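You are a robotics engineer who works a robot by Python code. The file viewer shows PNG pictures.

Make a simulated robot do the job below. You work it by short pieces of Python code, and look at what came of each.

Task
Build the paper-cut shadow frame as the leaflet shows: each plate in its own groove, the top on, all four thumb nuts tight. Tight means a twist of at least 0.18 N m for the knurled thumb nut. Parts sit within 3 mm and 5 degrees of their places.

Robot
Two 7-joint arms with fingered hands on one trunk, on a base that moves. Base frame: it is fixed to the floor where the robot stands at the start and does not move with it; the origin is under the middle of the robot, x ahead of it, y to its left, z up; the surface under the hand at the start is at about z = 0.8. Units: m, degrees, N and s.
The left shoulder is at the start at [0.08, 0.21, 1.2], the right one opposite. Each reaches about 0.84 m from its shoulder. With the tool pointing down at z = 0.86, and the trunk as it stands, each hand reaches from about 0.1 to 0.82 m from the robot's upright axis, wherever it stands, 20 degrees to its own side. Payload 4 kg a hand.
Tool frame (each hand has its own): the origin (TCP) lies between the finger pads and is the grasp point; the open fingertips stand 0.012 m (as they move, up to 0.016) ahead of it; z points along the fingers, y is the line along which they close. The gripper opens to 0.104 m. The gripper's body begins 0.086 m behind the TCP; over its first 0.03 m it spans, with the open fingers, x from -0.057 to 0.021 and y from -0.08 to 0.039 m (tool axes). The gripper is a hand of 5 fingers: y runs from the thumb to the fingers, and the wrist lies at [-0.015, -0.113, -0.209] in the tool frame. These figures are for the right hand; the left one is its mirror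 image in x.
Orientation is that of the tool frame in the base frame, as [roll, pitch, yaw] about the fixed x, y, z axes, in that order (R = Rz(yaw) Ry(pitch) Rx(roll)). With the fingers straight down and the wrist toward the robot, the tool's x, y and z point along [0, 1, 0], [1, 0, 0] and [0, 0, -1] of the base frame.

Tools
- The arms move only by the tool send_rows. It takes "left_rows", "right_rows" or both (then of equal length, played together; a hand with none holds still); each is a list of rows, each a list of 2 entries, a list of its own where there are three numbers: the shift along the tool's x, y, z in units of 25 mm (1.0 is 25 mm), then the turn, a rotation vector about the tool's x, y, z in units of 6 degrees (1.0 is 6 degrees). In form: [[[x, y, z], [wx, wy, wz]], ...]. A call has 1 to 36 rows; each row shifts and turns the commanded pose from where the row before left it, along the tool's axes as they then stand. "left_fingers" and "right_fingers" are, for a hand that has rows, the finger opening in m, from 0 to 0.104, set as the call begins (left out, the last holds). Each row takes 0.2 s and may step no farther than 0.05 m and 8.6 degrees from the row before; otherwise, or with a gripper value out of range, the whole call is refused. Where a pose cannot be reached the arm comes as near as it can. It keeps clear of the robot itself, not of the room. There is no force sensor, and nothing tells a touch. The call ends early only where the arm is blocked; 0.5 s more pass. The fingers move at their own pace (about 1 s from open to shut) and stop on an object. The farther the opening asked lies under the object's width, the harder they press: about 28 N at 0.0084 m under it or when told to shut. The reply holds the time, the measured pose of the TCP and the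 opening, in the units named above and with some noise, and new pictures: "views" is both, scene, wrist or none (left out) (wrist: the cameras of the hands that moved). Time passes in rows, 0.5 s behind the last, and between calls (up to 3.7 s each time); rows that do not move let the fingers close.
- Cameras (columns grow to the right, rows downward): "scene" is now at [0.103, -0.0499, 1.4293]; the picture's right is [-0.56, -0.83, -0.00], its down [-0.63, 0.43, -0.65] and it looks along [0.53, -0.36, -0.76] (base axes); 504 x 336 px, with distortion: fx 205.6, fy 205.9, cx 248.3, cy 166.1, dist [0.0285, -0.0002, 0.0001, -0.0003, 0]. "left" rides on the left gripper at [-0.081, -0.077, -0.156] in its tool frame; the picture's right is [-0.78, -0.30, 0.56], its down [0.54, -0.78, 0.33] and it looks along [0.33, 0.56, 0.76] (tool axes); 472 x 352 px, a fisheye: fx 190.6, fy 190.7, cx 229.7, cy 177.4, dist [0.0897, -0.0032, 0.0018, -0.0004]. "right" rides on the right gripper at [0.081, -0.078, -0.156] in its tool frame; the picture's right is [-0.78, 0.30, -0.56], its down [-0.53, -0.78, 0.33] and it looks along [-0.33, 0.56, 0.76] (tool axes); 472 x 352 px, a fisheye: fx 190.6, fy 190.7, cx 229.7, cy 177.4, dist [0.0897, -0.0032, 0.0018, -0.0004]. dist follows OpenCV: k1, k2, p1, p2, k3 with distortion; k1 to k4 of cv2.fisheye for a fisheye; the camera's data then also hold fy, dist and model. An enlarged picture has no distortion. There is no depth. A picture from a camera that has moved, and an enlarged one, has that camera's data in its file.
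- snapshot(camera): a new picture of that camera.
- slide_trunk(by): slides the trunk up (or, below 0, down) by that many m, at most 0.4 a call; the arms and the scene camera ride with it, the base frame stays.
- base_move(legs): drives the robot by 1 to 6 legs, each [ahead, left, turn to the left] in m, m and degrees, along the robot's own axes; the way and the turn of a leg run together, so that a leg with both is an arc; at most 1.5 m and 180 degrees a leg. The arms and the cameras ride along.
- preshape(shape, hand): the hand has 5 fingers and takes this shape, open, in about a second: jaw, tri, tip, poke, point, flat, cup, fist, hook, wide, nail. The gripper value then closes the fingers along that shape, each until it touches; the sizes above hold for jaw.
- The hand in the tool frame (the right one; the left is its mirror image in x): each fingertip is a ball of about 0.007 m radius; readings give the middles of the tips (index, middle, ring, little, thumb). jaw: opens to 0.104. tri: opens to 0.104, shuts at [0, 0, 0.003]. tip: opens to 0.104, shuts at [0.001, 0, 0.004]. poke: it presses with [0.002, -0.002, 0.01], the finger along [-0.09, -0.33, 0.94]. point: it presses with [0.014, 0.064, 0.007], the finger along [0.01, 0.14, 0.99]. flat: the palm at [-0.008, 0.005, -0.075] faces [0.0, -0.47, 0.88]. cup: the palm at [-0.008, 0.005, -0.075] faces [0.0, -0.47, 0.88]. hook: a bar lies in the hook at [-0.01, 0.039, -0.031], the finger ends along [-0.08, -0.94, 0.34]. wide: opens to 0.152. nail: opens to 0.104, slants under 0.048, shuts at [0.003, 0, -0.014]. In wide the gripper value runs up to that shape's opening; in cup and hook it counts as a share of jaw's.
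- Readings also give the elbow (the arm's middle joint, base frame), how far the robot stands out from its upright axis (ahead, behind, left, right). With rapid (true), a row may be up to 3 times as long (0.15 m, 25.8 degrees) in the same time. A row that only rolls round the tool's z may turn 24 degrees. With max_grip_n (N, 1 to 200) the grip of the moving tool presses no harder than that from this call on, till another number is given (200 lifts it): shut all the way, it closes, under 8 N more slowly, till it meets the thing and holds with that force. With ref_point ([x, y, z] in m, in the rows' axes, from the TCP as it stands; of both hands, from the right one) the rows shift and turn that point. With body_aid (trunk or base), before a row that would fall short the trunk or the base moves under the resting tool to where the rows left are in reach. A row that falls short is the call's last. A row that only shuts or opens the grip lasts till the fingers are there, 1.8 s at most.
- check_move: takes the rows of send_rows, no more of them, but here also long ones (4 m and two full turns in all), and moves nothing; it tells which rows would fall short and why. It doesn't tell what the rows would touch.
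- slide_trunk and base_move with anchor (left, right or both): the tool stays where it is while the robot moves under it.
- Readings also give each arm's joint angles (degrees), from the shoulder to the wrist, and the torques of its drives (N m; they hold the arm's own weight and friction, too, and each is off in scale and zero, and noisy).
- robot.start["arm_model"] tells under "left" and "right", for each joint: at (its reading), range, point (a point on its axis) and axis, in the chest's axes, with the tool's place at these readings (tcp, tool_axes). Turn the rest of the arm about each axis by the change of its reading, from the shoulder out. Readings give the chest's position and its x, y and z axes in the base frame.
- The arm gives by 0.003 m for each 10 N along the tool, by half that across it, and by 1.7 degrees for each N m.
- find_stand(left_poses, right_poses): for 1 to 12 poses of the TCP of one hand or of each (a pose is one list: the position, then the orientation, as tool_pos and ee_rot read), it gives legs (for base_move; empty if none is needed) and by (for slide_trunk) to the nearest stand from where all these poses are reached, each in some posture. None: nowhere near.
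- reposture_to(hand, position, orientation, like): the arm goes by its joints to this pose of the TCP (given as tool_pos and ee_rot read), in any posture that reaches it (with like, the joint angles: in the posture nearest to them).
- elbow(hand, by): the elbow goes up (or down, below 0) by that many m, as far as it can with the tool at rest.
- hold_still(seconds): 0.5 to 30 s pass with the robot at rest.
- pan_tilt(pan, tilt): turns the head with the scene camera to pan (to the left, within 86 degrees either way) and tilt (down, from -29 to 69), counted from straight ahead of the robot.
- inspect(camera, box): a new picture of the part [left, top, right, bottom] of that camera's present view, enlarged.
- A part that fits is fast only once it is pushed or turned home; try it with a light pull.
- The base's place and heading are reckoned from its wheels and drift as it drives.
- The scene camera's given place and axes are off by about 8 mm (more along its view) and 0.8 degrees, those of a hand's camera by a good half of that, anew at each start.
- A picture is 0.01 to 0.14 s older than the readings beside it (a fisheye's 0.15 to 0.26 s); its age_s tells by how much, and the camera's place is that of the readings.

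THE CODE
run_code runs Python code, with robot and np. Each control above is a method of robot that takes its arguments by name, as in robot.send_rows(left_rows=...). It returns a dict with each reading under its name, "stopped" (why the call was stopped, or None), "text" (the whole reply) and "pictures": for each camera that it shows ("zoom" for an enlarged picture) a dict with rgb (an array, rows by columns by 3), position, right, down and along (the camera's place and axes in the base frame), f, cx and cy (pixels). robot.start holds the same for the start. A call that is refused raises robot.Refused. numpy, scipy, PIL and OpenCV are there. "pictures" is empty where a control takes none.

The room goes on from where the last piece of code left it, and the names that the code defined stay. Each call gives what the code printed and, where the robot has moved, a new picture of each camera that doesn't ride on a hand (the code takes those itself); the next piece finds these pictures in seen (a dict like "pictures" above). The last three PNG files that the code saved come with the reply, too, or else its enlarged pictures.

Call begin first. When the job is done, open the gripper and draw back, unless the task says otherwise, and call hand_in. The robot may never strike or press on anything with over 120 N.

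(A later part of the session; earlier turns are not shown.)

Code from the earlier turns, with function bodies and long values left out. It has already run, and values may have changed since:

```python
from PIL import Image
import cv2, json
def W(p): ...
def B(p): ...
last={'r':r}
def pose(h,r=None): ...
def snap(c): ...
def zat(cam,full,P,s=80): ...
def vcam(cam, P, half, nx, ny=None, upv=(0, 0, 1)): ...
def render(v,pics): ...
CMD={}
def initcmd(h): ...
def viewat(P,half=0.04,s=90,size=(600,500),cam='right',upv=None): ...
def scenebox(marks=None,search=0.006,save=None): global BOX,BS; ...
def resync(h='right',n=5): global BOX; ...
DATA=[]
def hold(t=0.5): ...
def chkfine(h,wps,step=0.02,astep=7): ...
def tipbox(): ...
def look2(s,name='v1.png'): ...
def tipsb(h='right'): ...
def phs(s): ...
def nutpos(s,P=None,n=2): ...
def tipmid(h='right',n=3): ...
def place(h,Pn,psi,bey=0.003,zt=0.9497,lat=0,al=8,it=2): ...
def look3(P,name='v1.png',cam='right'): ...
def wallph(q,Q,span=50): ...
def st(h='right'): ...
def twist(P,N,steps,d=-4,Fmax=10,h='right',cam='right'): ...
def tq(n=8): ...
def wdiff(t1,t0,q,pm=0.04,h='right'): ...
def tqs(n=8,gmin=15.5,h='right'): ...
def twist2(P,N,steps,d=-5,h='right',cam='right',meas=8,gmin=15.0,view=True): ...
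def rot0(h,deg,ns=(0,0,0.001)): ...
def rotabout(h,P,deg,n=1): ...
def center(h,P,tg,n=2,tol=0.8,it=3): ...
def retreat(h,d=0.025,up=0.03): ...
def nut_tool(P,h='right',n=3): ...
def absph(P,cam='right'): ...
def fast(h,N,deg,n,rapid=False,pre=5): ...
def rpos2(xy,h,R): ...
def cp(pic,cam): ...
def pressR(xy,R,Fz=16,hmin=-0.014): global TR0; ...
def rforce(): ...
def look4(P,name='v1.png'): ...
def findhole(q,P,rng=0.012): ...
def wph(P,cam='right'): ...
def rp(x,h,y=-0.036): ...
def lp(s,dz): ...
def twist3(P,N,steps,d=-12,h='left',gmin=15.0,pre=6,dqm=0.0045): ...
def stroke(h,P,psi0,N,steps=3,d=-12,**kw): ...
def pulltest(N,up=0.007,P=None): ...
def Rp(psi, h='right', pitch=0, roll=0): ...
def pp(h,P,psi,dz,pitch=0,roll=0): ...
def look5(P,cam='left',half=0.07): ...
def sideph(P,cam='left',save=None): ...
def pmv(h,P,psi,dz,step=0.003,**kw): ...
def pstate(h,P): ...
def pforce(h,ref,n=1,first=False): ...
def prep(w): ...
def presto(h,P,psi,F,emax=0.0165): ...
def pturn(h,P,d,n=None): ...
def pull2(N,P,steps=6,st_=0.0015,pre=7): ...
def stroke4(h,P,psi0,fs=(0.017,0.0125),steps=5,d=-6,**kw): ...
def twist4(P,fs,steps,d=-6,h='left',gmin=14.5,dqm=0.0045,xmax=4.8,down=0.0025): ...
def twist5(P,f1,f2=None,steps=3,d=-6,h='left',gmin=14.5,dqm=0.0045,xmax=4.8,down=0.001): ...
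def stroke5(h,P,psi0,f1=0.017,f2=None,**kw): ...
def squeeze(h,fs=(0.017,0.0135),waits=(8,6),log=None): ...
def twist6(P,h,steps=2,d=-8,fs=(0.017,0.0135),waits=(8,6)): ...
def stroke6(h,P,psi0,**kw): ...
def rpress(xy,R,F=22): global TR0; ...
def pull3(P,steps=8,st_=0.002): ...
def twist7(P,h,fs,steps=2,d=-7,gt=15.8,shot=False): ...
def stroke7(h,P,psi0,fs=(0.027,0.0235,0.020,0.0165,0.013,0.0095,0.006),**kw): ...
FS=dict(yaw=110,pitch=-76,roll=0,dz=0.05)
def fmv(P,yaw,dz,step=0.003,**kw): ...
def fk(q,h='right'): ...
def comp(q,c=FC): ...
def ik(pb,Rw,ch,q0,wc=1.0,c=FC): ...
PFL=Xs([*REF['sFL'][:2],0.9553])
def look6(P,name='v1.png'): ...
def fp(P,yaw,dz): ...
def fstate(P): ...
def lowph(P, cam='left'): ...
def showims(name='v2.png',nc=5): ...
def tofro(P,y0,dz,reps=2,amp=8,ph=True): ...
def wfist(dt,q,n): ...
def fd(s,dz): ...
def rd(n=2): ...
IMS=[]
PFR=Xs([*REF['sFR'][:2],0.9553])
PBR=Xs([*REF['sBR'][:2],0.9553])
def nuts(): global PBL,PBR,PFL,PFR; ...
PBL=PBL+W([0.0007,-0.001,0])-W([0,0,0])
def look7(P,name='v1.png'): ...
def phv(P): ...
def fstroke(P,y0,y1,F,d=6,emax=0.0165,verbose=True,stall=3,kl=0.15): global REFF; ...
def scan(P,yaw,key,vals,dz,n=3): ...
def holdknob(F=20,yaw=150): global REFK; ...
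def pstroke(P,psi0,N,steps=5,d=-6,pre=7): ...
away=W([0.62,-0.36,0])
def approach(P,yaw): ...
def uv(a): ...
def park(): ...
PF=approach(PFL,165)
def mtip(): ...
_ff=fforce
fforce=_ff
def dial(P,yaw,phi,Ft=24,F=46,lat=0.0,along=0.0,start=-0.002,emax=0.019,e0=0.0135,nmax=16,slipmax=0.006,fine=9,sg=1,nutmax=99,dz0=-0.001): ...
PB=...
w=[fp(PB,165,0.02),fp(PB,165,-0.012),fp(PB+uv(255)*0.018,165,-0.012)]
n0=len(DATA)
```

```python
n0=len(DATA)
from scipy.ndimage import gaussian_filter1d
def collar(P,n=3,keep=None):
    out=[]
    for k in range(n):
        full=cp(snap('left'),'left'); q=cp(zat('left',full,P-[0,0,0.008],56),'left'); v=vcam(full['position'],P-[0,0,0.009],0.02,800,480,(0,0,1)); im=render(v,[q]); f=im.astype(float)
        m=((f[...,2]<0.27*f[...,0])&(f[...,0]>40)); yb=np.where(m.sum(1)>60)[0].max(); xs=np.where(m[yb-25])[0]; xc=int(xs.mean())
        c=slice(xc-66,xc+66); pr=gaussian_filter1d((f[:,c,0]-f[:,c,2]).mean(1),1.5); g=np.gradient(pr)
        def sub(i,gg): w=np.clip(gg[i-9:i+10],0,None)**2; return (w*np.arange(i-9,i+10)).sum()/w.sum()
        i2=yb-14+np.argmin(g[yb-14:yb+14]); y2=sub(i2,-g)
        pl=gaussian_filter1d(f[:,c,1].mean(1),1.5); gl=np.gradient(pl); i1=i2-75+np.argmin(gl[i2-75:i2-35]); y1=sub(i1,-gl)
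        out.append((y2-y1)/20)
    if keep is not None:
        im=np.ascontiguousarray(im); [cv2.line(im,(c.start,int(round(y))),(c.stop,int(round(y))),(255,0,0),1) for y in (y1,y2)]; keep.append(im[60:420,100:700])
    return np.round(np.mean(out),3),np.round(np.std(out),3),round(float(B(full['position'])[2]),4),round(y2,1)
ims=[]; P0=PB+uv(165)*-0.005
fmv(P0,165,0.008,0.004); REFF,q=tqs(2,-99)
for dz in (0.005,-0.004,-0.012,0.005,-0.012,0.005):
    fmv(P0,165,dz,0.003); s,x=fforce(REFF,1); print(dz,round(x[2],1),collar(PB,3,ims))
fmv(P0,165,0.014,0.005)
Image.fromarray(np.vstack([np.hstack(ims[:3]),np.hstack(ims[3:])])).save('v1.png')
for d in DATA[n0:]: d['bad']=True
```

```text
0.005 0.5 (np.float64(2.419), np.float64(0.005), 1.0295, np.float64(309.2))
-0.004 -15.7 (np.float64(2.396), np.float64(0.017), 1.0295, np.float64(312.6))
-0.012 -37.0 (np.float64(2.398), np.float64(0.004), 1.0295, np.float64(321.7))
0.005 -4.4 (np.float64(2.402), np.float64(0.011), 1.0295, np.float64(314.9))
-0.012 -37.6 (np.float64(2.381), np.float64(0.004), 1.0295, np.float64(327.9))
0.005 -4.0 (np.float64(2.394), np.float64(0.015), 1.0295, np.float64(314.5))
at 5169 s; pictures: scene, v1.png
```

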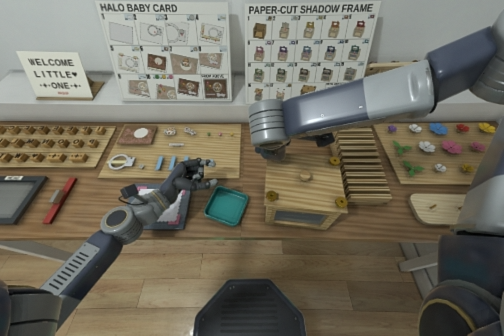

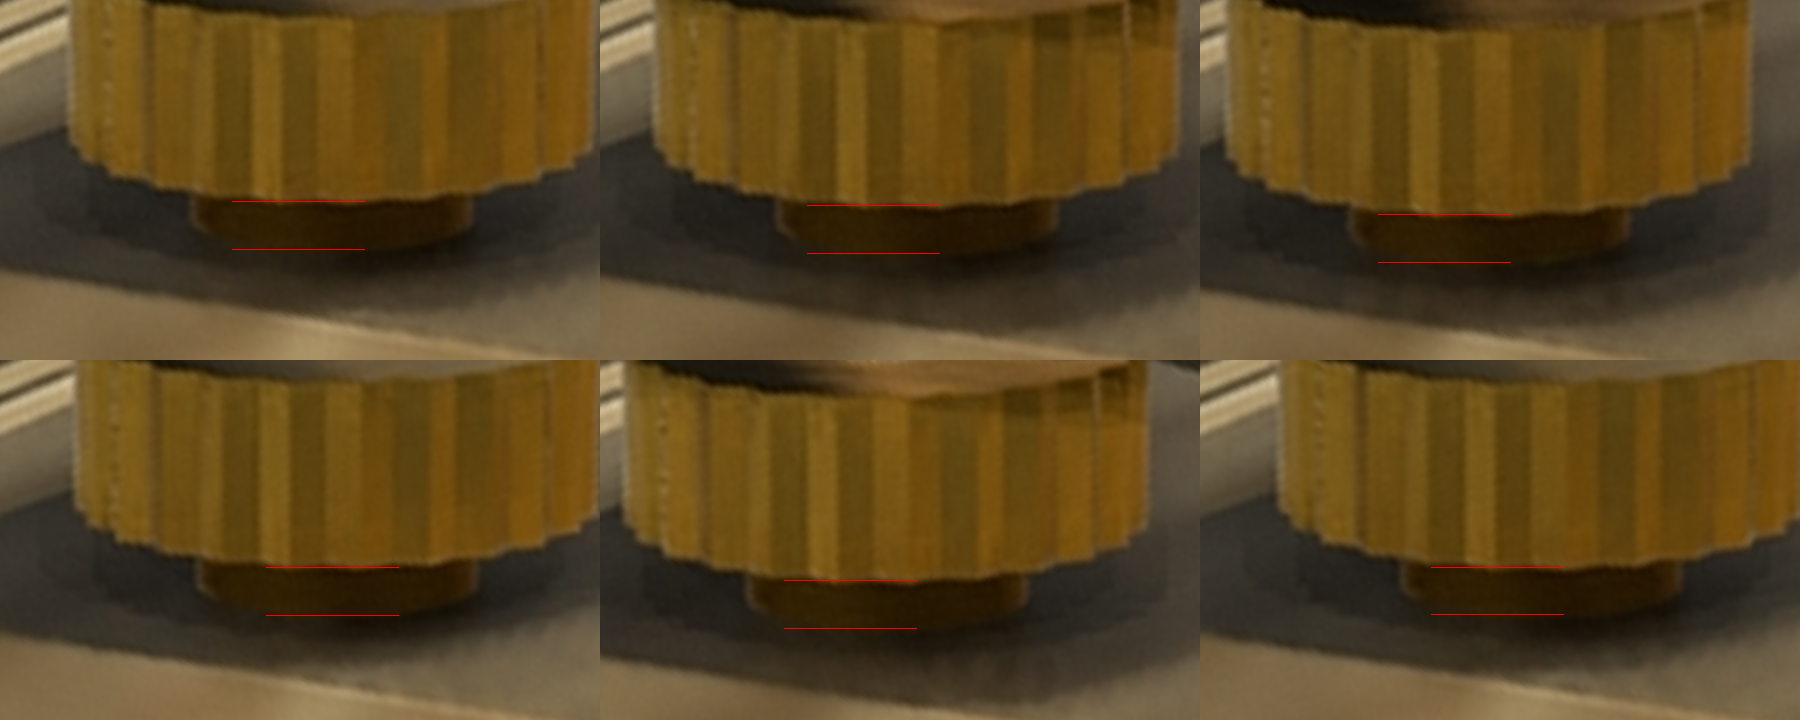

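```python
print(B(away))
park()
print(scenebox(['sBL','sFL','sFR','sBR'],0.008)); nuts()
print(last['r']['right_joint angles'])
```

```text
[ 0.62 -0.36  0.  ]
(array([ 551. , -246.7,  953.8]), np.float64(-6.33), 4)
nuts [[500.5, -158.7], [619.6, -172.0], [482.4, -321.5], [601.5, -334.7]]
[52.0, 100.1, -84.1, 109.3, -111.6, 96.7, 95.0]
at 5173 s; pictures: scene, 13980_zoom.png, 13981_zoom.png, 13982_zoom.png
```

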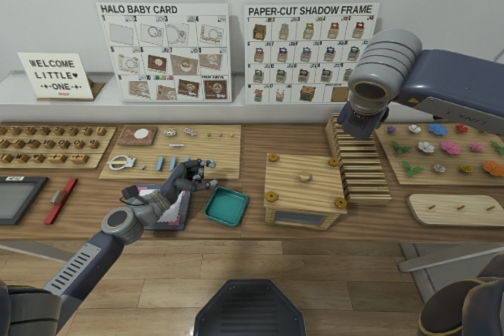

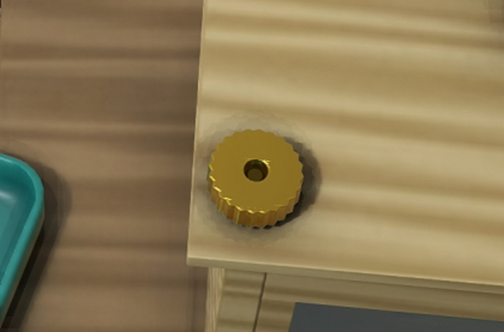

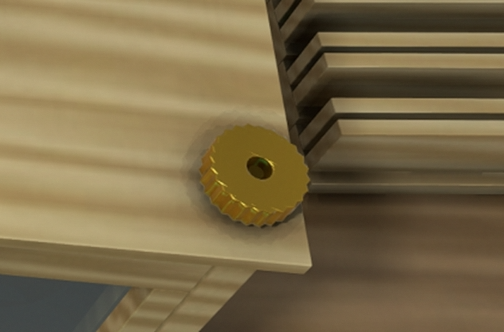

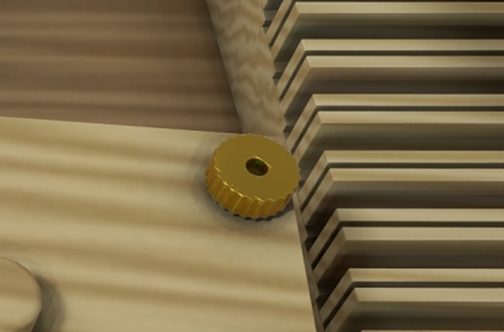

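```python
IMS.clear()
for P in (PFR,PBR): print(lowph(P))
showims()
def chkf(P,yaw,pitch):
    o=FS['pitch']; FS['pitch']=pitch
    wps=[]
    for dz in (0.08,0.0):
        p,R=fp(P,yaw,dz); wps.append((B(p),R))
    FS['pitch']=o
    print('yaw',yaw,'pitch',pitch,np.round(wps[-1][0],3),end=' '); return chkfine('right',wps,0.02,7)
for nm,P in (('FR',PFR),('BR',PBR)):
    print(nm)
    for yaw,pitch in ((130,-88),(150,-88),(165,-88),(185,-88),(200,-88),(85,-70),(70,-70)):
        chkf(P,yaw,pitch)
```

```text
13.3(0.016) x32.4 r12.3 y19.8
12.5(0.019) x31.7 r12.2 y19.9
FR
yaw 130 pitch -88 [ 0.51  -0.365  0.984] 12 right hand would fall short: row 7, 8 (row 7: the arm would meet the robot's body; short by 0.01 m and 1.0 degrees; another posture of the arm reaches the last pose; with body_aid the robot looks for a place from which the rows are in reach)
yaw 150 pitch -88 [ 0.523 -0.353  0.984] 12 right hand would fall short: row 8 (row 8: the arm would meet the robot's body; short by 0.011 m and 2.0 degrees; another posture of the arm reaches the last pose; with body_aid the robot looks for a place from which the rows are in reach)
yaw 165 pitch -88 [ 0.53  -0.341  0.984] 12 right hand would fall short: row 7, 8, 9, 10, 11, 12 (row 7: the arm would meet the robot's body; short by 0.015 m and 3.0 degrees; the last pose is in reach with the trunk moved by 0.05 m; with body_aid the robot looks for a place from which the rows are in r
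yaw 185 pitch -88 [ 0.534 -0.324  0.984] 12 right hand would fall short: row 6, 7, 8, 9, 10, 11, 12 (row 6: the arm would meet the robot's body; short by 0.008 m and 3.0 degrees; the last pose is in reach with the trunk moved by 0.05 m; with body_aid the robot looks for a place from which the rows are i
yaw 200 pitch -88 [ 0.533 -0.311  0.984] 13 right hand would fall short: row 7, 8, 9, 10, 11, 12, 13 (row 7: the arm would meet the robot's body; short by 0.017 m and 7.0 degrees; the last pose is in reach with the trunk moved by 0.05 m; with body_aid the robot looks for a place from which the rows are 
yaw 85 pitch -70 [ 0.47  -0.378  0.967] 14 right hand would fall short: row 7, 8, 9, 10 (row 7: the arm would meet the robot's body; short by 0.004 m and 1.0 degrees; another posture of the arm reaches the last pose; with body_aid the robot looks for a place from which the rows are in reach)
yaw 70 pitch -70 [ 0.456 -0.373  0.967] 15 right hand would fall short: row 7, 8, 9, 10, 11 (row 7: the arm would meet the robot's body; short by 0.011 m and 4.0 degrees; another posture of the arm reaches the last pose; with body_aid the robot looks for a place from which the rows are in reach)
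BR
yaw 130 pitch -88 [ 0.629 -0.378  0.984] 7 every row is in reach
yaw 150 pitch -88 [ 0.642 -0.366  0.984] 7 every row is in reach
yaw 165 pitch -88 [ 0.649 -0.355  0.984] 9 every row is in reach
yaw 185 pitch -88 [ 0.653 -0.337  0.984] 11 every row is in reach
yaw 200 pitch -88 [ 0.652 -0.324  0.984] 13 every row is in reach
yaw 85 pitch -70 [ 0.589 -0.391  0.967] 12 every row is in reach
yaw 70 pitch -70 [ 0.575 -0.386  0.967] 14 every row is in reach
at 5173 s; pictures: scene, v2.png
```

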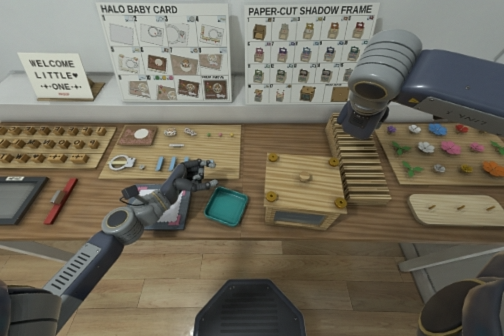

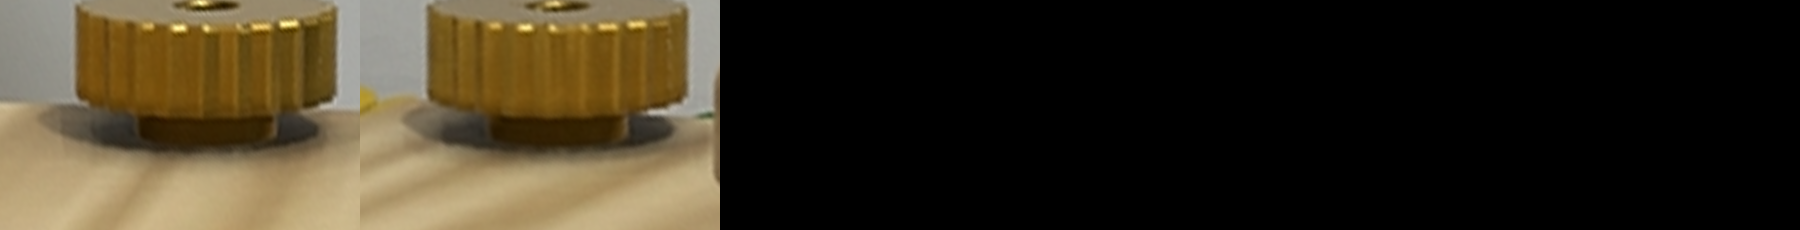

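```python
FS['pitch']=-70; FS['roll']=1
fmv(away,72,0.10,0.025)
Pn=approach(PBR,72); print(np.round(B(Pn-PBR)*1000,1)); FS['P']=Pn
fmv(Pn+uv(72)*-0.005,72,0.014,0.01); resync('right',3)
print(last['r']['right_joint angles'],fstate(Pn))
a=viewat(Pn+[0,0,0.015],0.07,cam='left') if False else None
```

```text
resync [ 1.  -2.8  0.1] [ 0.03 -0.28  4.3 ]
wrist offset [ 2.7 -2.7  0. ] 0.52
[ 1.4 -1.3  0. ]
 resync [ 3.8 -0.6  1.1] [ 0.03 -0.28  4.4 ]
[32.3, 103.0, -109.2, 88.8, -88.6, 102.0, 156.2] [-1.8 -3.6 15.2]
at 5181 s; pictures: scene, 14010_zoom.png
```

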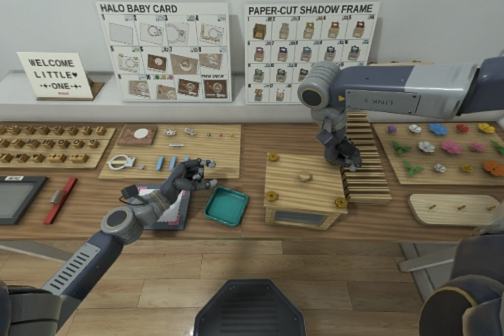

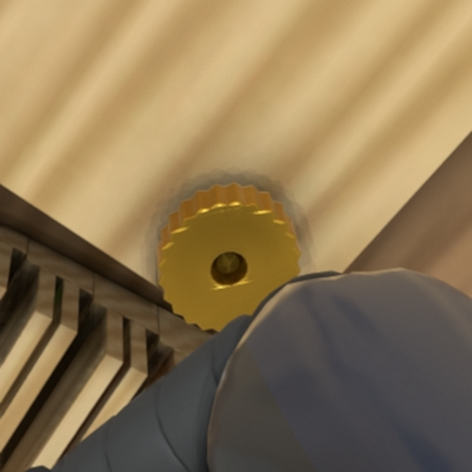

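```python
fmv(Pn+uv(84)*-0.005,84,0.014,0.01); resync('right',3)
print(last['r']['right_joint angles'],fstate(Pn))
a,v=viewat(Pn+[0,0,0.015],0.07,90,(700,500),'left'); b,v=viewat(Pn+[0,0,0.015],0.07,90,(700,500),'scene')
Image.fromarray(np.hstack([a,b])).save('v1.png')
```

```text
resync [-0.2  1.4  1. ] [-0.   0.   4.2]
[33.2, 104.0, -109.7, 93.9, -92.9, 98.6, 149.2] [-4.9 -2.7 14.8]
at 5183 s; pictures: scene, v1.png
```

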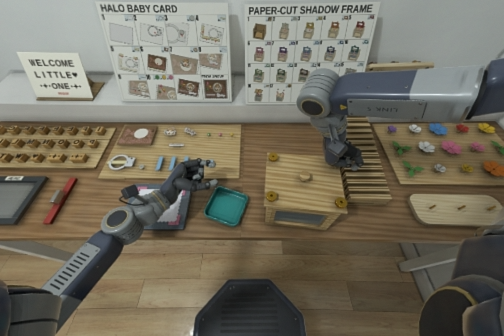

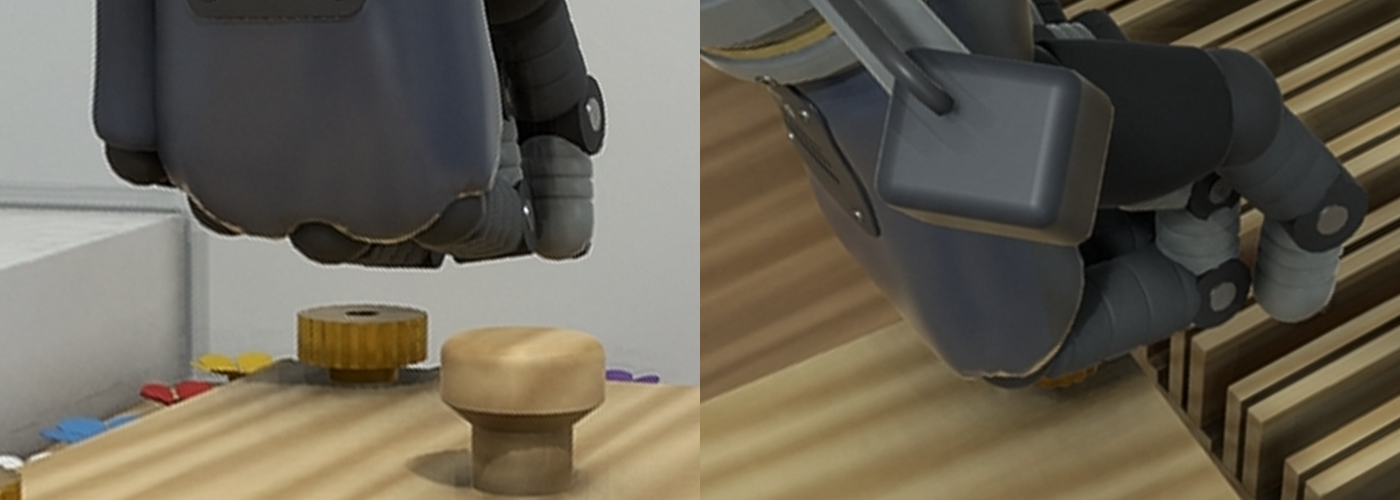

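```python
initcmd('right'); fmv(Pn+uv(78)*-0.005,78,0.014,0.01); resync('right',3)
print(last['r']['right_joint angles'],fstate(Pn))
```

```text
 resync [-0.   0.  -0.5] [-0.04 -0.34 -0.  ]
[32.4, 102.9, -109.6, 89.1, -89.4, 101.2, 155.0] [-0.9 -4.9 13.6]
at 5185 s; pictures: scene
```

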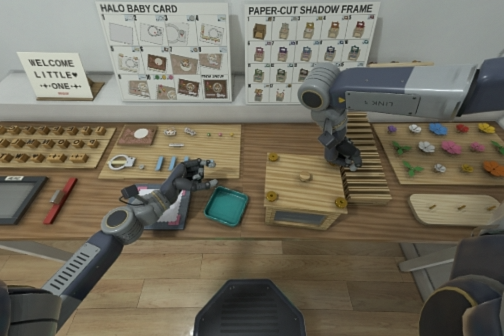

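```python
fmv(Pn+uv(83)*-0.005,83,0.014,0.01); resync('right',2)
tot=dial(Pn,83,167,Ft=21,F=46,along=-0.005,nutmax=25)
showims()
```

```text
resync [-0.6 -0.1 -1.3] [ 0.16 -0.33 -0.2 ]
  press dz-14.7 e14.9 F [ -1.6   4.6 -49.4] Mz 0.03 load [-8.8 -0.6] j7 0.12 Ft0 2.6 [ 0.9 -0.   4.2] 9.3(0.008) x30.0 r12.2 y21.6
   [s3.0 Ft5.9 Fz50 m-0.7 nut 0.8 e15] [s6.0 Ft12.2 Fz51 m-1.1 nut -0.2 e16] [s7.2 Ft15.4 Fz52 m-1.0 nut 1.4 e16] [s8.4 Ft16.3 Fz51 m-0.8 nut 0.3 e17] [s9.6 Ft16.6 Fz52 m1.1 nut -0.5 e17] [s10.8 Ft21.5 Fz51 m0.3 nut -0.2 e17]
=> Ft last 18.1 nut 1.4 (phase 11.3->12.7) 12.7(0.016) x32.6 r12.3 y20.7
at 5203 s; pictures: scene, v2.png
```

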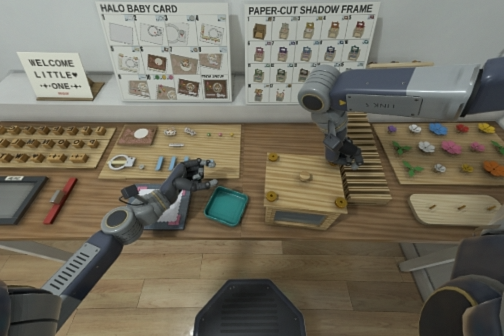

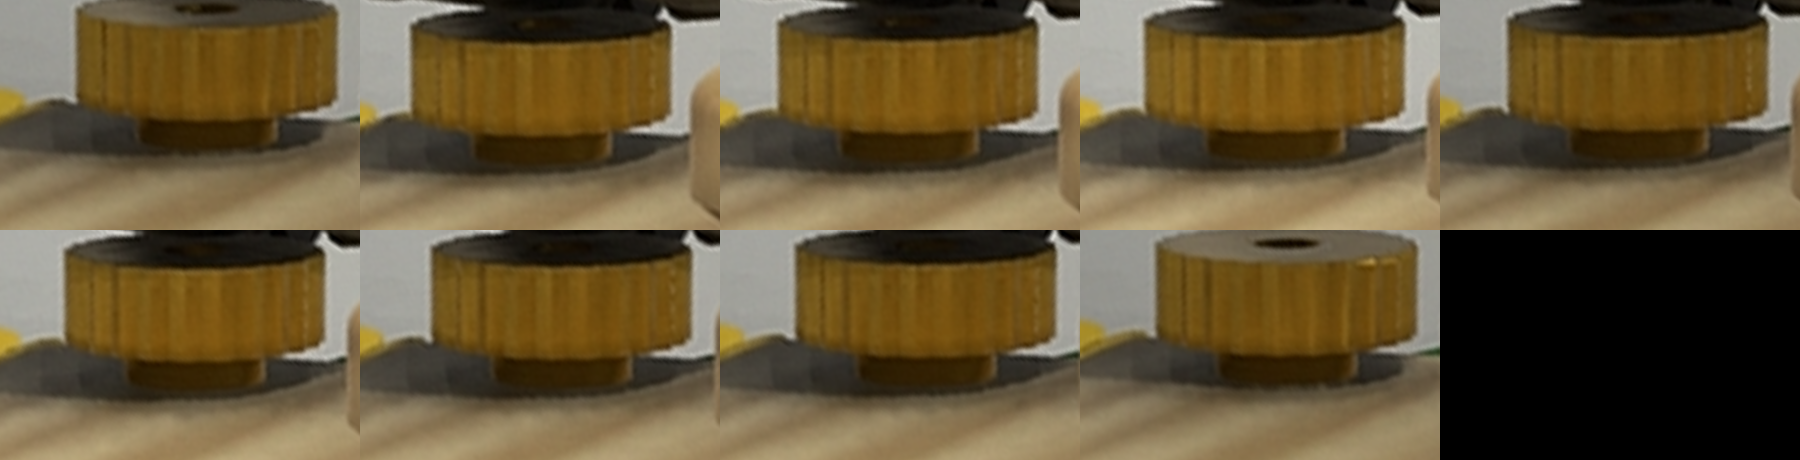

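```python
fmv(Pn,83,0.08,0.015); fmv(Pn+W(np.array([-0.02,0,0])),170,0.10,0.025); FS['P']=Pn+W(np.array([-0.02,0,0])); resync('right',2)
print(last['r']['right_joint angles'])
def chkf2(P,yaw,pitch=-70):
    wps=[]
    y0=FS['yaw']
    for Pq,y,dz in ((FS['P'],(y0+yaw)/2,0.10),(FS['P'],yaw,0.10),(P,yaw,0.08),(P,yaw,-0.012)):
        p,R=fp(Pq,y,dz); wps.append((B(p),R))
    print('yaw',yaw,np.round(wps[-1][0],3),end=' '); return chkfine('right',wps,0.03,8)
for y in (270,285,300,320): chkf2(PFR,y)
```

```text
resync [-1.6 -1.7 -2.1] [-0.06 -0.08 -0.1 ]
[62.6, 98.4, -78.7, 122.8, -108.7, 84.9, 71.5]
yaw 270 [ 0.49  -0.264  0.955] 22 every row is in reach
yaw 285 [ 0.475 -0.264  0.955] 24 every row is in reach
yaw 300 [ 0.46  -0.268  0.955] 26 every row is in reach
yaw 320 [ 0.443 -0.279  0.955] 28 every row is in reach
at 5209 s; pictures: scene
```

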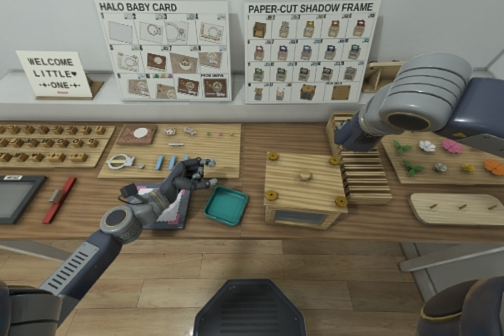

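```python
fmv(FS['P'],230,0.10,0.025); fmv(FS['P'],288,0.10,0.025); resync('right',2)
Pf=approach(PFR,288); print(np.round(B(Pf-PFR)*1000,1)); FS['P']=Pf
fmv(Pf+uv(288)*-0.005,288,0.016,0.01); resync('right',3)
print(last['r']['right_joint angles'],fstate(Pf))
a,v=viewat(Pf+[0,0,0.015],0.07,90,(700,500),'left'); b,v=viewat(Pf+[0,0,0.015],0.07,90,(700,500),'scene')
Image.fromarray(np.hstack([a,b])).save('v1.png')
```

```text
resync [ 1.1 -0.1  2.9] [-0.04 -0.4  -0.1 ]
 resync [-0.4  0.1 -0.5] [-0.04 -0.4  -0.1 ]
wrist offset [-0.1  0.9  0. ] 0.56
[-0.   0.4  0. ]
 resync [-0.   0.8 -0.4] [-0.14 -0.39 -0.1 ]
[79.6, 69.4, -83.1, 116.0, -74.7, 93.3, -70.2] [-1.6  5.5 15.4]
at 5221 s; pictures: scene, v1.png
```

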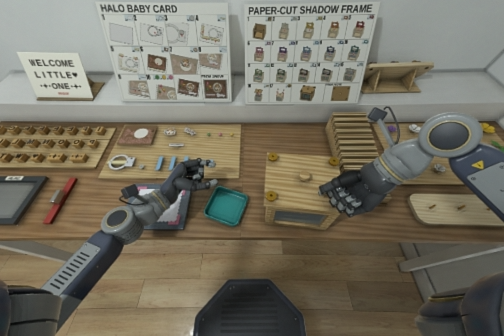

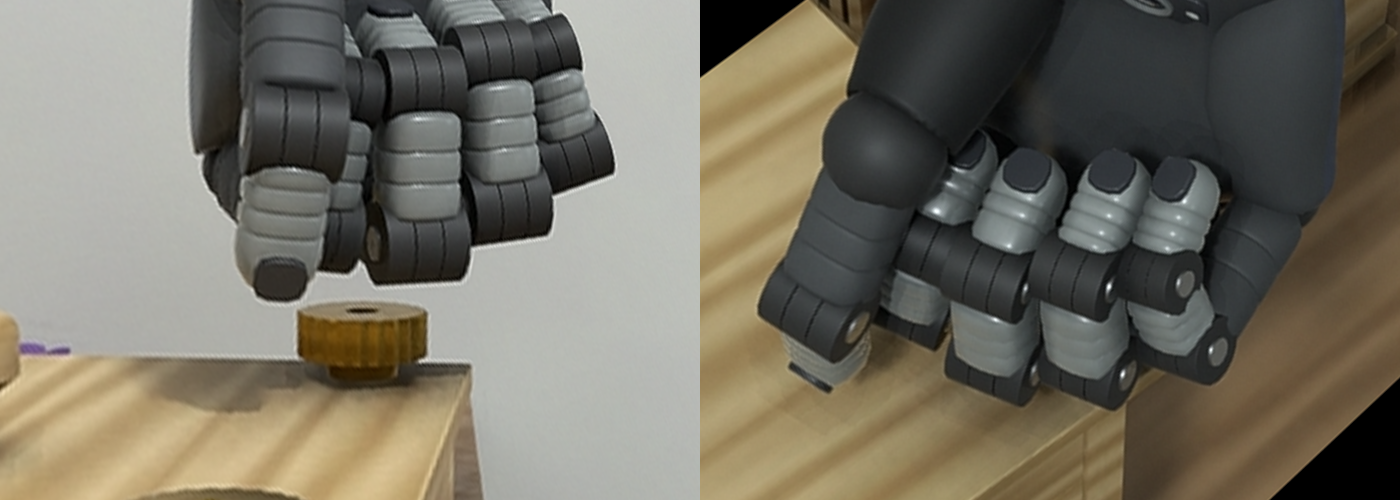

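```python
tot=dial(Pf,288,18,Ft=21,F=44,along=-0.005,nutmax=25)
showims()
```

```text
press dz-10.7 e11.3 F [  2.    0.9 -50.6] Mz 0.03 load [-5.3 -1.5] j7 0.08 Ft0 2.2 [-0.7  1.4  5. ] 8.3(0.030) x32.8 r9.1 y20.7
   [s3.0 Ft6.8 Fz52 m-0.1 nut -1.0 e12] [s6.0 Ft10.9 Fz51 m-0.1 nut -5.6 e14] [s7.2 Ft16.9 Fz51 m-0.4 nut -10.0 e14] [s8.4 Ft17.5 Fz49 m-0.3 nut -5.8 e15] [s9.6 Ft20.4 Fz52 m1.0 nut -2.3 e14] [s10.8 Ft24.1 Fz49 m0.7 nut 1.4 e15]
=> Ft last 20.7 nut 0.5 (phase 11.8->12.3) 12.3(0.009) x31.7 r12.4 y20.5
at 5236 s; pictures: scene, v2.png
```

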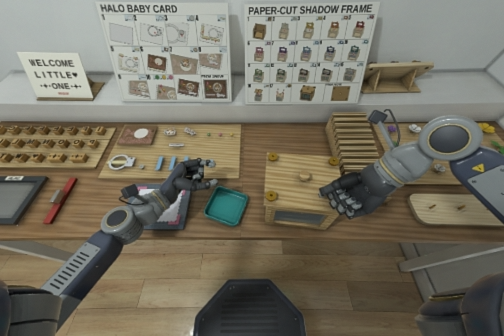

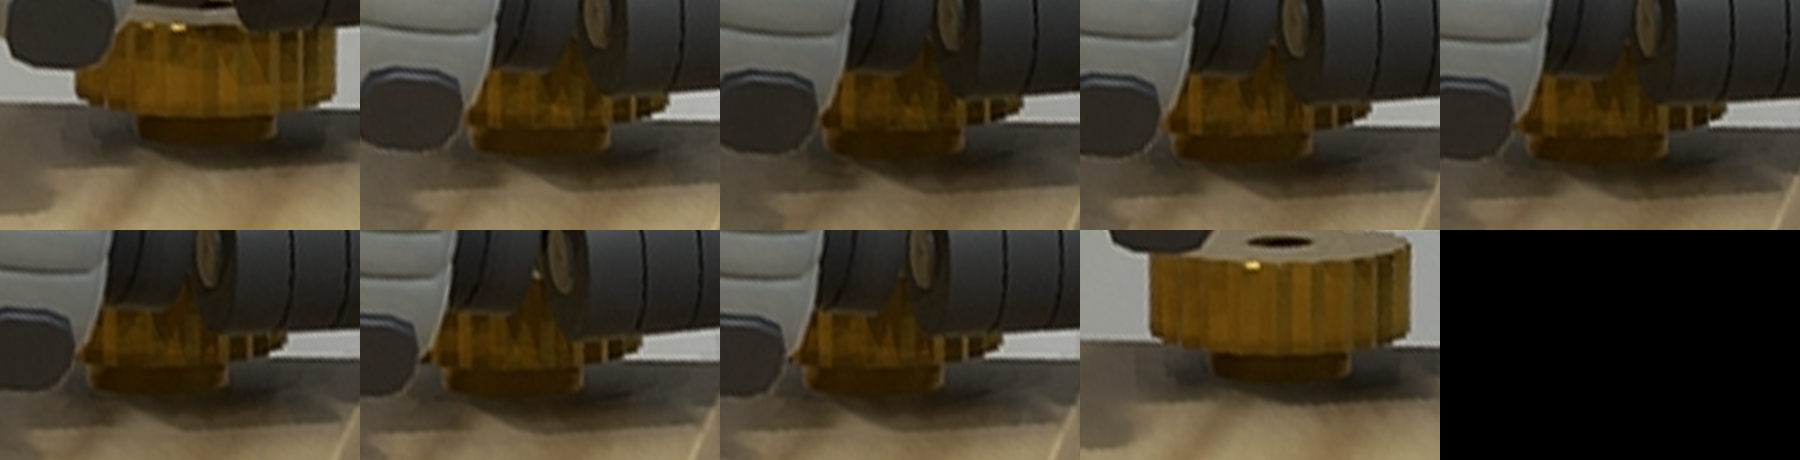

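```python
fmv(Pf,288,0.09,0.015)
Pm=W(np.array([0.56,-0.30,0.9555])); fmv(Pm,240,0.10,0.025); FS['P']=Pm; fmv(Pm,190,0.10,0.025); park(); resync('right',2)
print(scenebox(['sBL','sFL','sFR','sBR'],0.008)); nuts()
for y in (175,190,205): chkf2(PFL,y)
for y in (135,150,165): chkf2(PBL,y)
```

```text
resync [-0.9  3.   0.1] [-0.05 -0.36  0.1 ]
(array([ 551.1, -246.4,  953.7]), np.float64(-6.26), 4)
nuts [[500.5, -158.4], [619.6, -171.5], [482.6, -321.3], [601.7, -334.3]]
yaw 175 [ 0.557 -0.171  0.955] 18 every row is in reach
yaw 190 [ 0.558 -0.156  0.955] 20 every row is in reach
yaw 205 [ 0.556 -0.141  0.955] 22 every row is in reach
yaw 135 [ 0.655 -0.217  0.955] 13 every row is in reach
yaw 150 [ 0.666 -0.207  0.955] 13 every row is in reach
yaw 165 [ 0.673 -0.193  0.955] 15 every row is in reach
at 5245 s; pictures: scene, 14155_zoom.png, 14156_zoom.png, 14157_zoom.png
```

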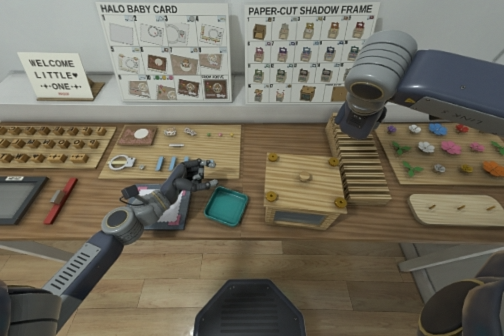

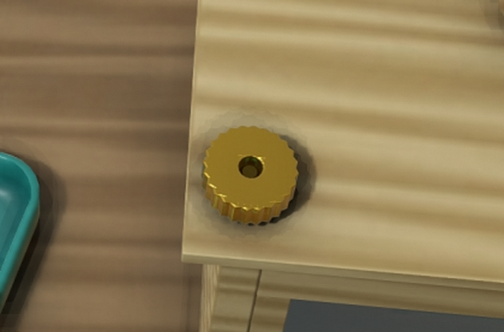

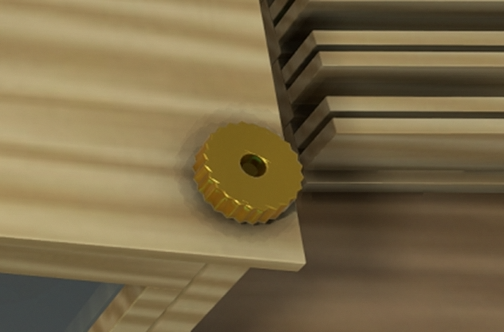

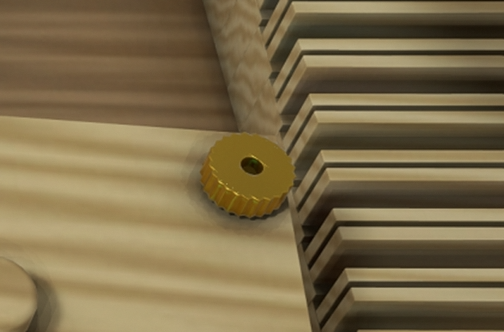

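```python
Pf=approach(PFL,185); print(np.round(B(Pf-PFL)*1000,1)); FS['P']=Pf
fmv(Pf+uv(185)*-0.005,185,0.016,0.01); resync('right',3)
tot=dial(Pf,185,275,Ft=23,F=46,along=-0.005,nutmax=25)
showims()
```

```text
resync [-0.3 -1.   0.3] [-0.22 -0.35  0.01]
wrist offset [-0.1 -1.   0. ] 0.56
[-0.  -0.5  0. ]
 resync [1.5 0.8 0.1] [-0.23 -0.38  0.01]
  press dz-12.0 e13.6 F [ -3.3   6.6 -48.6] Mz 0.00 load [-9.9 -3.5] j7 0.24 Ft0 -6.9 [-1.4 -0.8  3.2] 14.5(0.043) x30.3 r12.6 y21.3
   [s3.0 Ft-1.7 Fz48 m0.0 nut -0.1 e14] [s6.0 Ft4.7 Fz52 m-0.2 nut -0.2 e15] [s9.0 Ft8.5 Fz48 m0.7 nut -0.6 e16] [s12.0 Ft16.1 Fz47 m1.4 nut -1.0 e17] [s13.2 Ft19.1 Fz46 m1.6 nut -1.2 e17] [s14.4 Ft21.0 Fz46 m0.1 nut -1.5 e20]
=> Ft last 18.7 nut 0.1 (phase 14.3->14.4) 14.4(0.038) x32.1 r12.7 y20.7
at 5270 s; pictures: scene, v2.png
```

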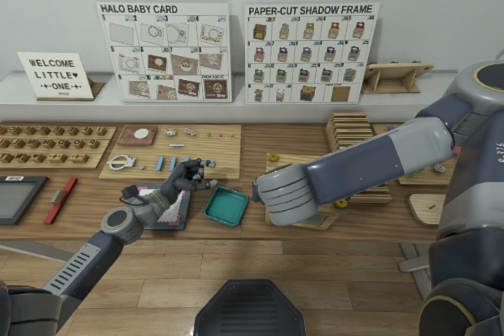

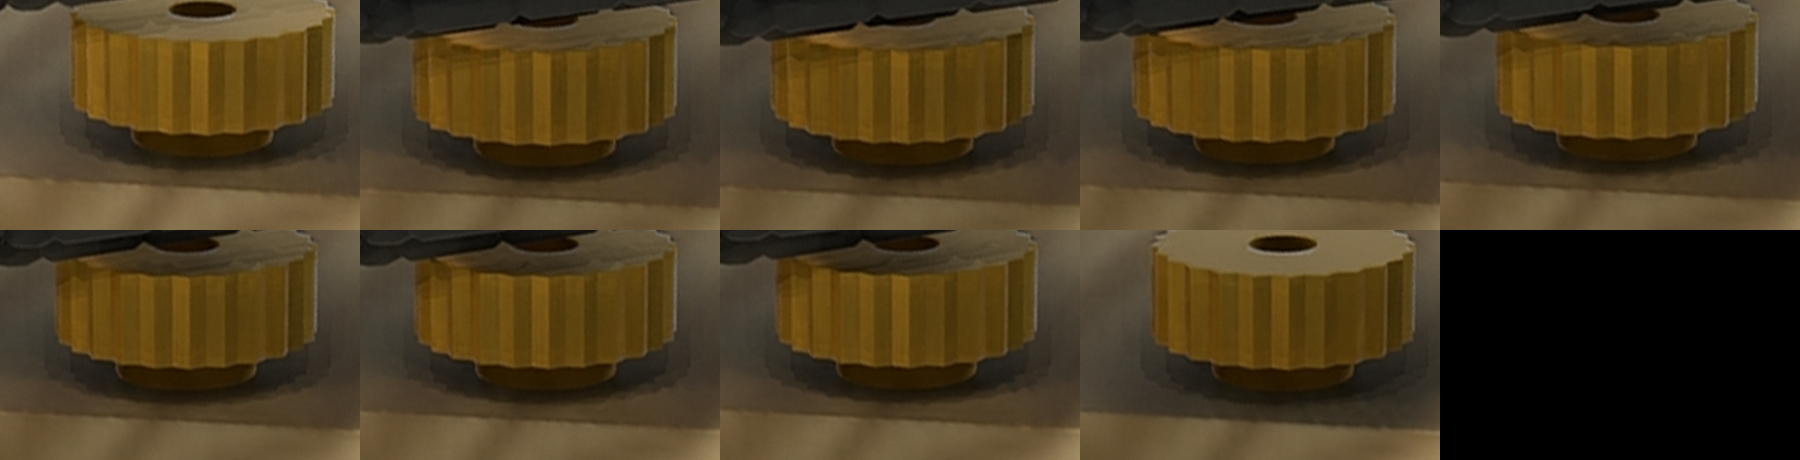

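```python
Pf=approach(PBL,150); print(np.round(B(Pf-PBL)*1000,1)); FS['P']=Pf
fmv(Pf+uv(150)*-0.005,150,0.016,0.01); resync('right',3)
tot=dial(Pf,150,240,Ft=23,F=46,along=-0.005,nutmax=25,emax=0.0185)
showims()
```

```text
resync [-2.8 -0.7  0.9] [-0.28 -0.46  0.21]
wrist offset [-0.4 -0.8  0. ] 0.54
[-0.2 -0.4  0. ]
 resync [0.3 0.1 0.1] [-0.28 -0.46  0.31]
  press dz-12.4 e14.0 F [ -2.6   3.1 -42.7] Mz 0.03 load [-16.   -2.8] j7 0.13 Ft0 -1.4 [0.7 1.4 3.9] 13.0(0.026) x28.7 r12.4 y21.3
   [s3.0 Ft4.8 Fz45 m0.6 nut -0.1 e16] [s6.0 Ft10.2 Fz44 m0.2 nut -0.1 e17] [s7.2 Ft12.7 Fz43 m0.4 nut -0.1 e17] [s8.4 Ft14.2 Fz46 m0.3 nut -0.3 e18] [s9.6 Ft16.9 Fz46 m0.9 nut -0.3 e17] [s10.8 Ft19.6 Fz46 m0.7 nut -0.7 e17] [s12.0 Ft21.8 Fz42 m0.5 nut -1.3 e19]
=> Ft last 19.4 nut -1.4 (phase 13.3->11.9) 11.9(0.024) x31.0 r12.4 y21.0
at 5293 s; pictures: scene, v2.png
```

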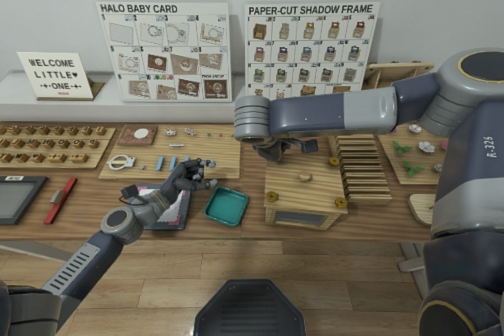

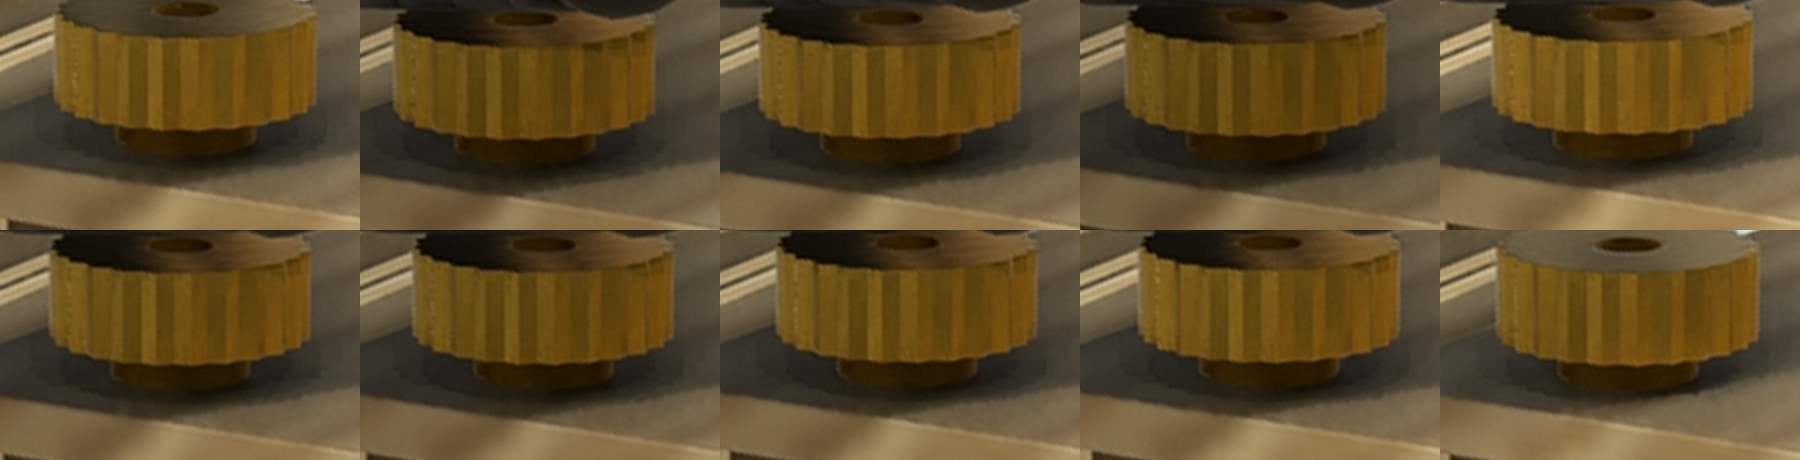

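```python
park(); resync('right',2)
print(scenebox(['sBL','sFL','sFR','sBR'],0.008)); nuts()
fmv(W(np.array([0.56,-0.46,0.9555])),170,0.14,0.025); FS['P']=W(np.array([0.56,-0.46,0.9555]))
z1=robot.inspect(camera='scene',box=[238,0,388,104])['pictures']['zoom']['rgb']
z2=robot.inspect(camera='scene',box=[240,140,390,240])['pictures']['zoom']['rgb']
Image.fromarray(z1).resize((1008,int(1008*z1.shape[0]/z1.shape[1])),Image.LANCZOS).save('f1.png')
Image.fromarray(z2).resize((1008,int(1008*z2.shape[0]/z2.shape[1])),Image.LANCZOS).save('f2.png')
a,v=viewat(W(np.array([0.551,-0.2,0.9])),0.12,150,(900,700),'left'); Image.fromarray(a).save('f3.png')
```

```text
resync [-1.1 -0.1  0.7] [ 0.09 -0.4   0.35]
(array([ 550.8, -246.4,  953.8]), np.float64(-6.13), 4)
nuts [[500.0, -158.5], [619.1, -171.3], [482.4, -321.4], [601.6, -334.1]]
at 5299 s; pictures: scene, f1.png, f2.png, f3.png
```

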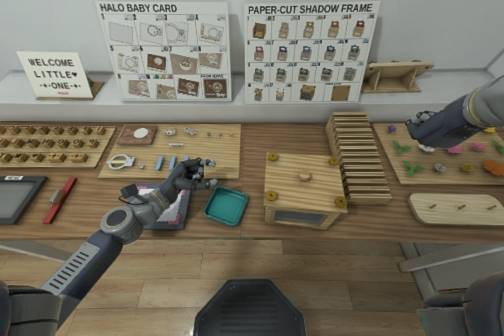

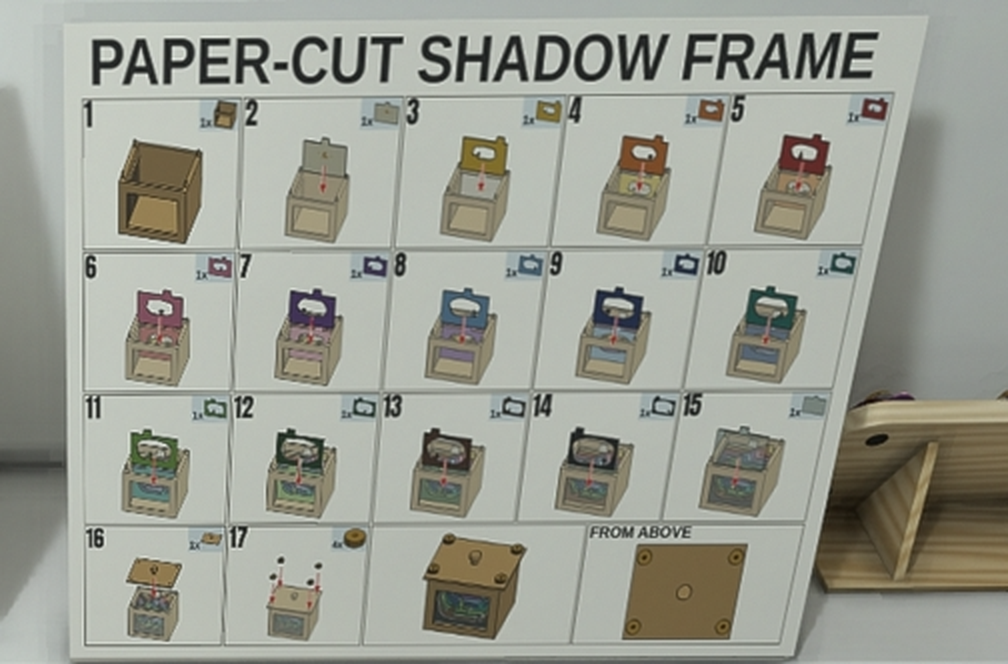

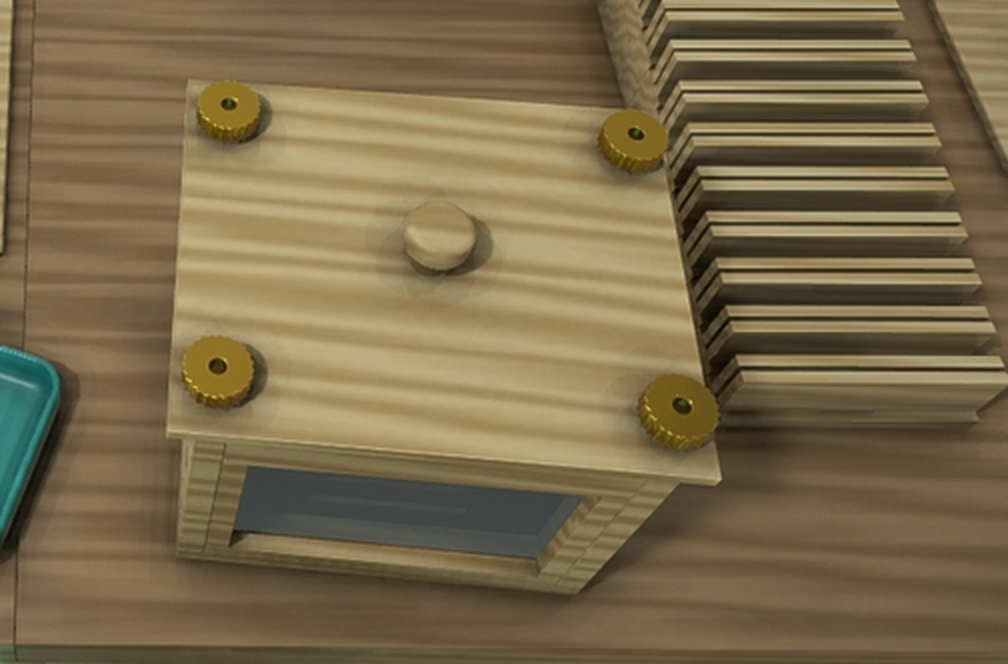

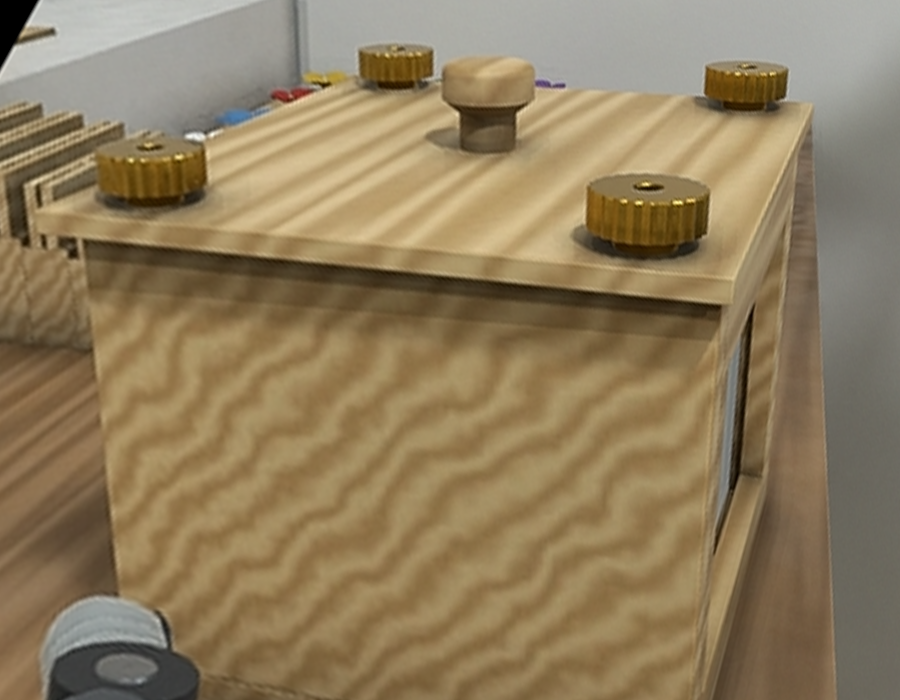

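```python
r=robot.slide_trunk(by=0.08); print(r['stopped'])
r=robot.preshape(shape='jaw',hand='right'); print(r['stopped'])
r=robot.preshape(shape='jaw',hand='left'); print(r['stopped'])
r=robot.send_rows(left_rows=[[[0,0,0],[0,0,0]]]*3,right_rows=[[[0,0,0],[0,0,0]]]*3,left_fingers=0.104,right_fingers=0.104); print(r['stopped'])
r=robot.base_move(legs=[[-0.17,0,0]]); print(r['stopped'])
r=robot.pan_tilt(pan=0,tilt=42); print(r['text'][:900])
Image.fromarray(r['pictures']['scene']['rgb']).resize((1260,840),Image.LANCZOS).save('f1.png')
z2=robot.inspect(camera='scene',box=[230,130,350,230])['pictures']['zoom']['rgb']
Image.fromarray(z2).resize((1008,int(1008*z2.shape[0]/z2.shape[1])),Image.LANCZOS).save('f2.png')
```

```text
None
None
None
None
None
time: 5307.4
left_tool_pos: [0.3763, -0.1712, 1.0057]
left_ee_rot: [-178.2, 81.9, 78.0]
left_gripper_width: 0.0955
left_shape: jaw
left_fingertips: [[-0.0057, 0.0579, 0.0031], [0.0112, 0.059, 0.0041], [0.0271, 0.059, -0.0004], [0.0438, 0.0568, -0.0188], [0.001, -0.0584, 0.0004]]
left_joint angles: [107.0, 40.9, -126.3, 107.3, 126.3, -20.6, -11.4]
left_joint torques: [0.48, 2.96, 2.64, 6.18, 0.32, -0.03, -0.24]
left_elbow: [0.1126, 0.2828, 1.0495]
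right_tool_pos: [0.2133, -0.6141, 1.1867]
right_ee_rot: [-109.4, -1.0, -123.7]
right_gripper_width: 0.0988
right_shape: jaw
right_fingertips: [[0.0061, 0.0585, 0.0033], [-0.0109, 0.0583, 0.0034], [-0.0266, 0.0591, -0.0003], [-0.0431, 0.0565, -0.0187], [-0.0004, -0.0591, 0.0021]]
right_joint angles: [87.9, 94.5, -68.4, 118.9, -98.6, 82.1, 41.8]
right_joint torques: [-2.22, 8.09, 3.32, -2.59, -0.63, -0.61, -0.39]
right_elbow: [-0.1926, -0.5804, 1.
at 5308 s; pictures: scene, f1.png, f2.png
```

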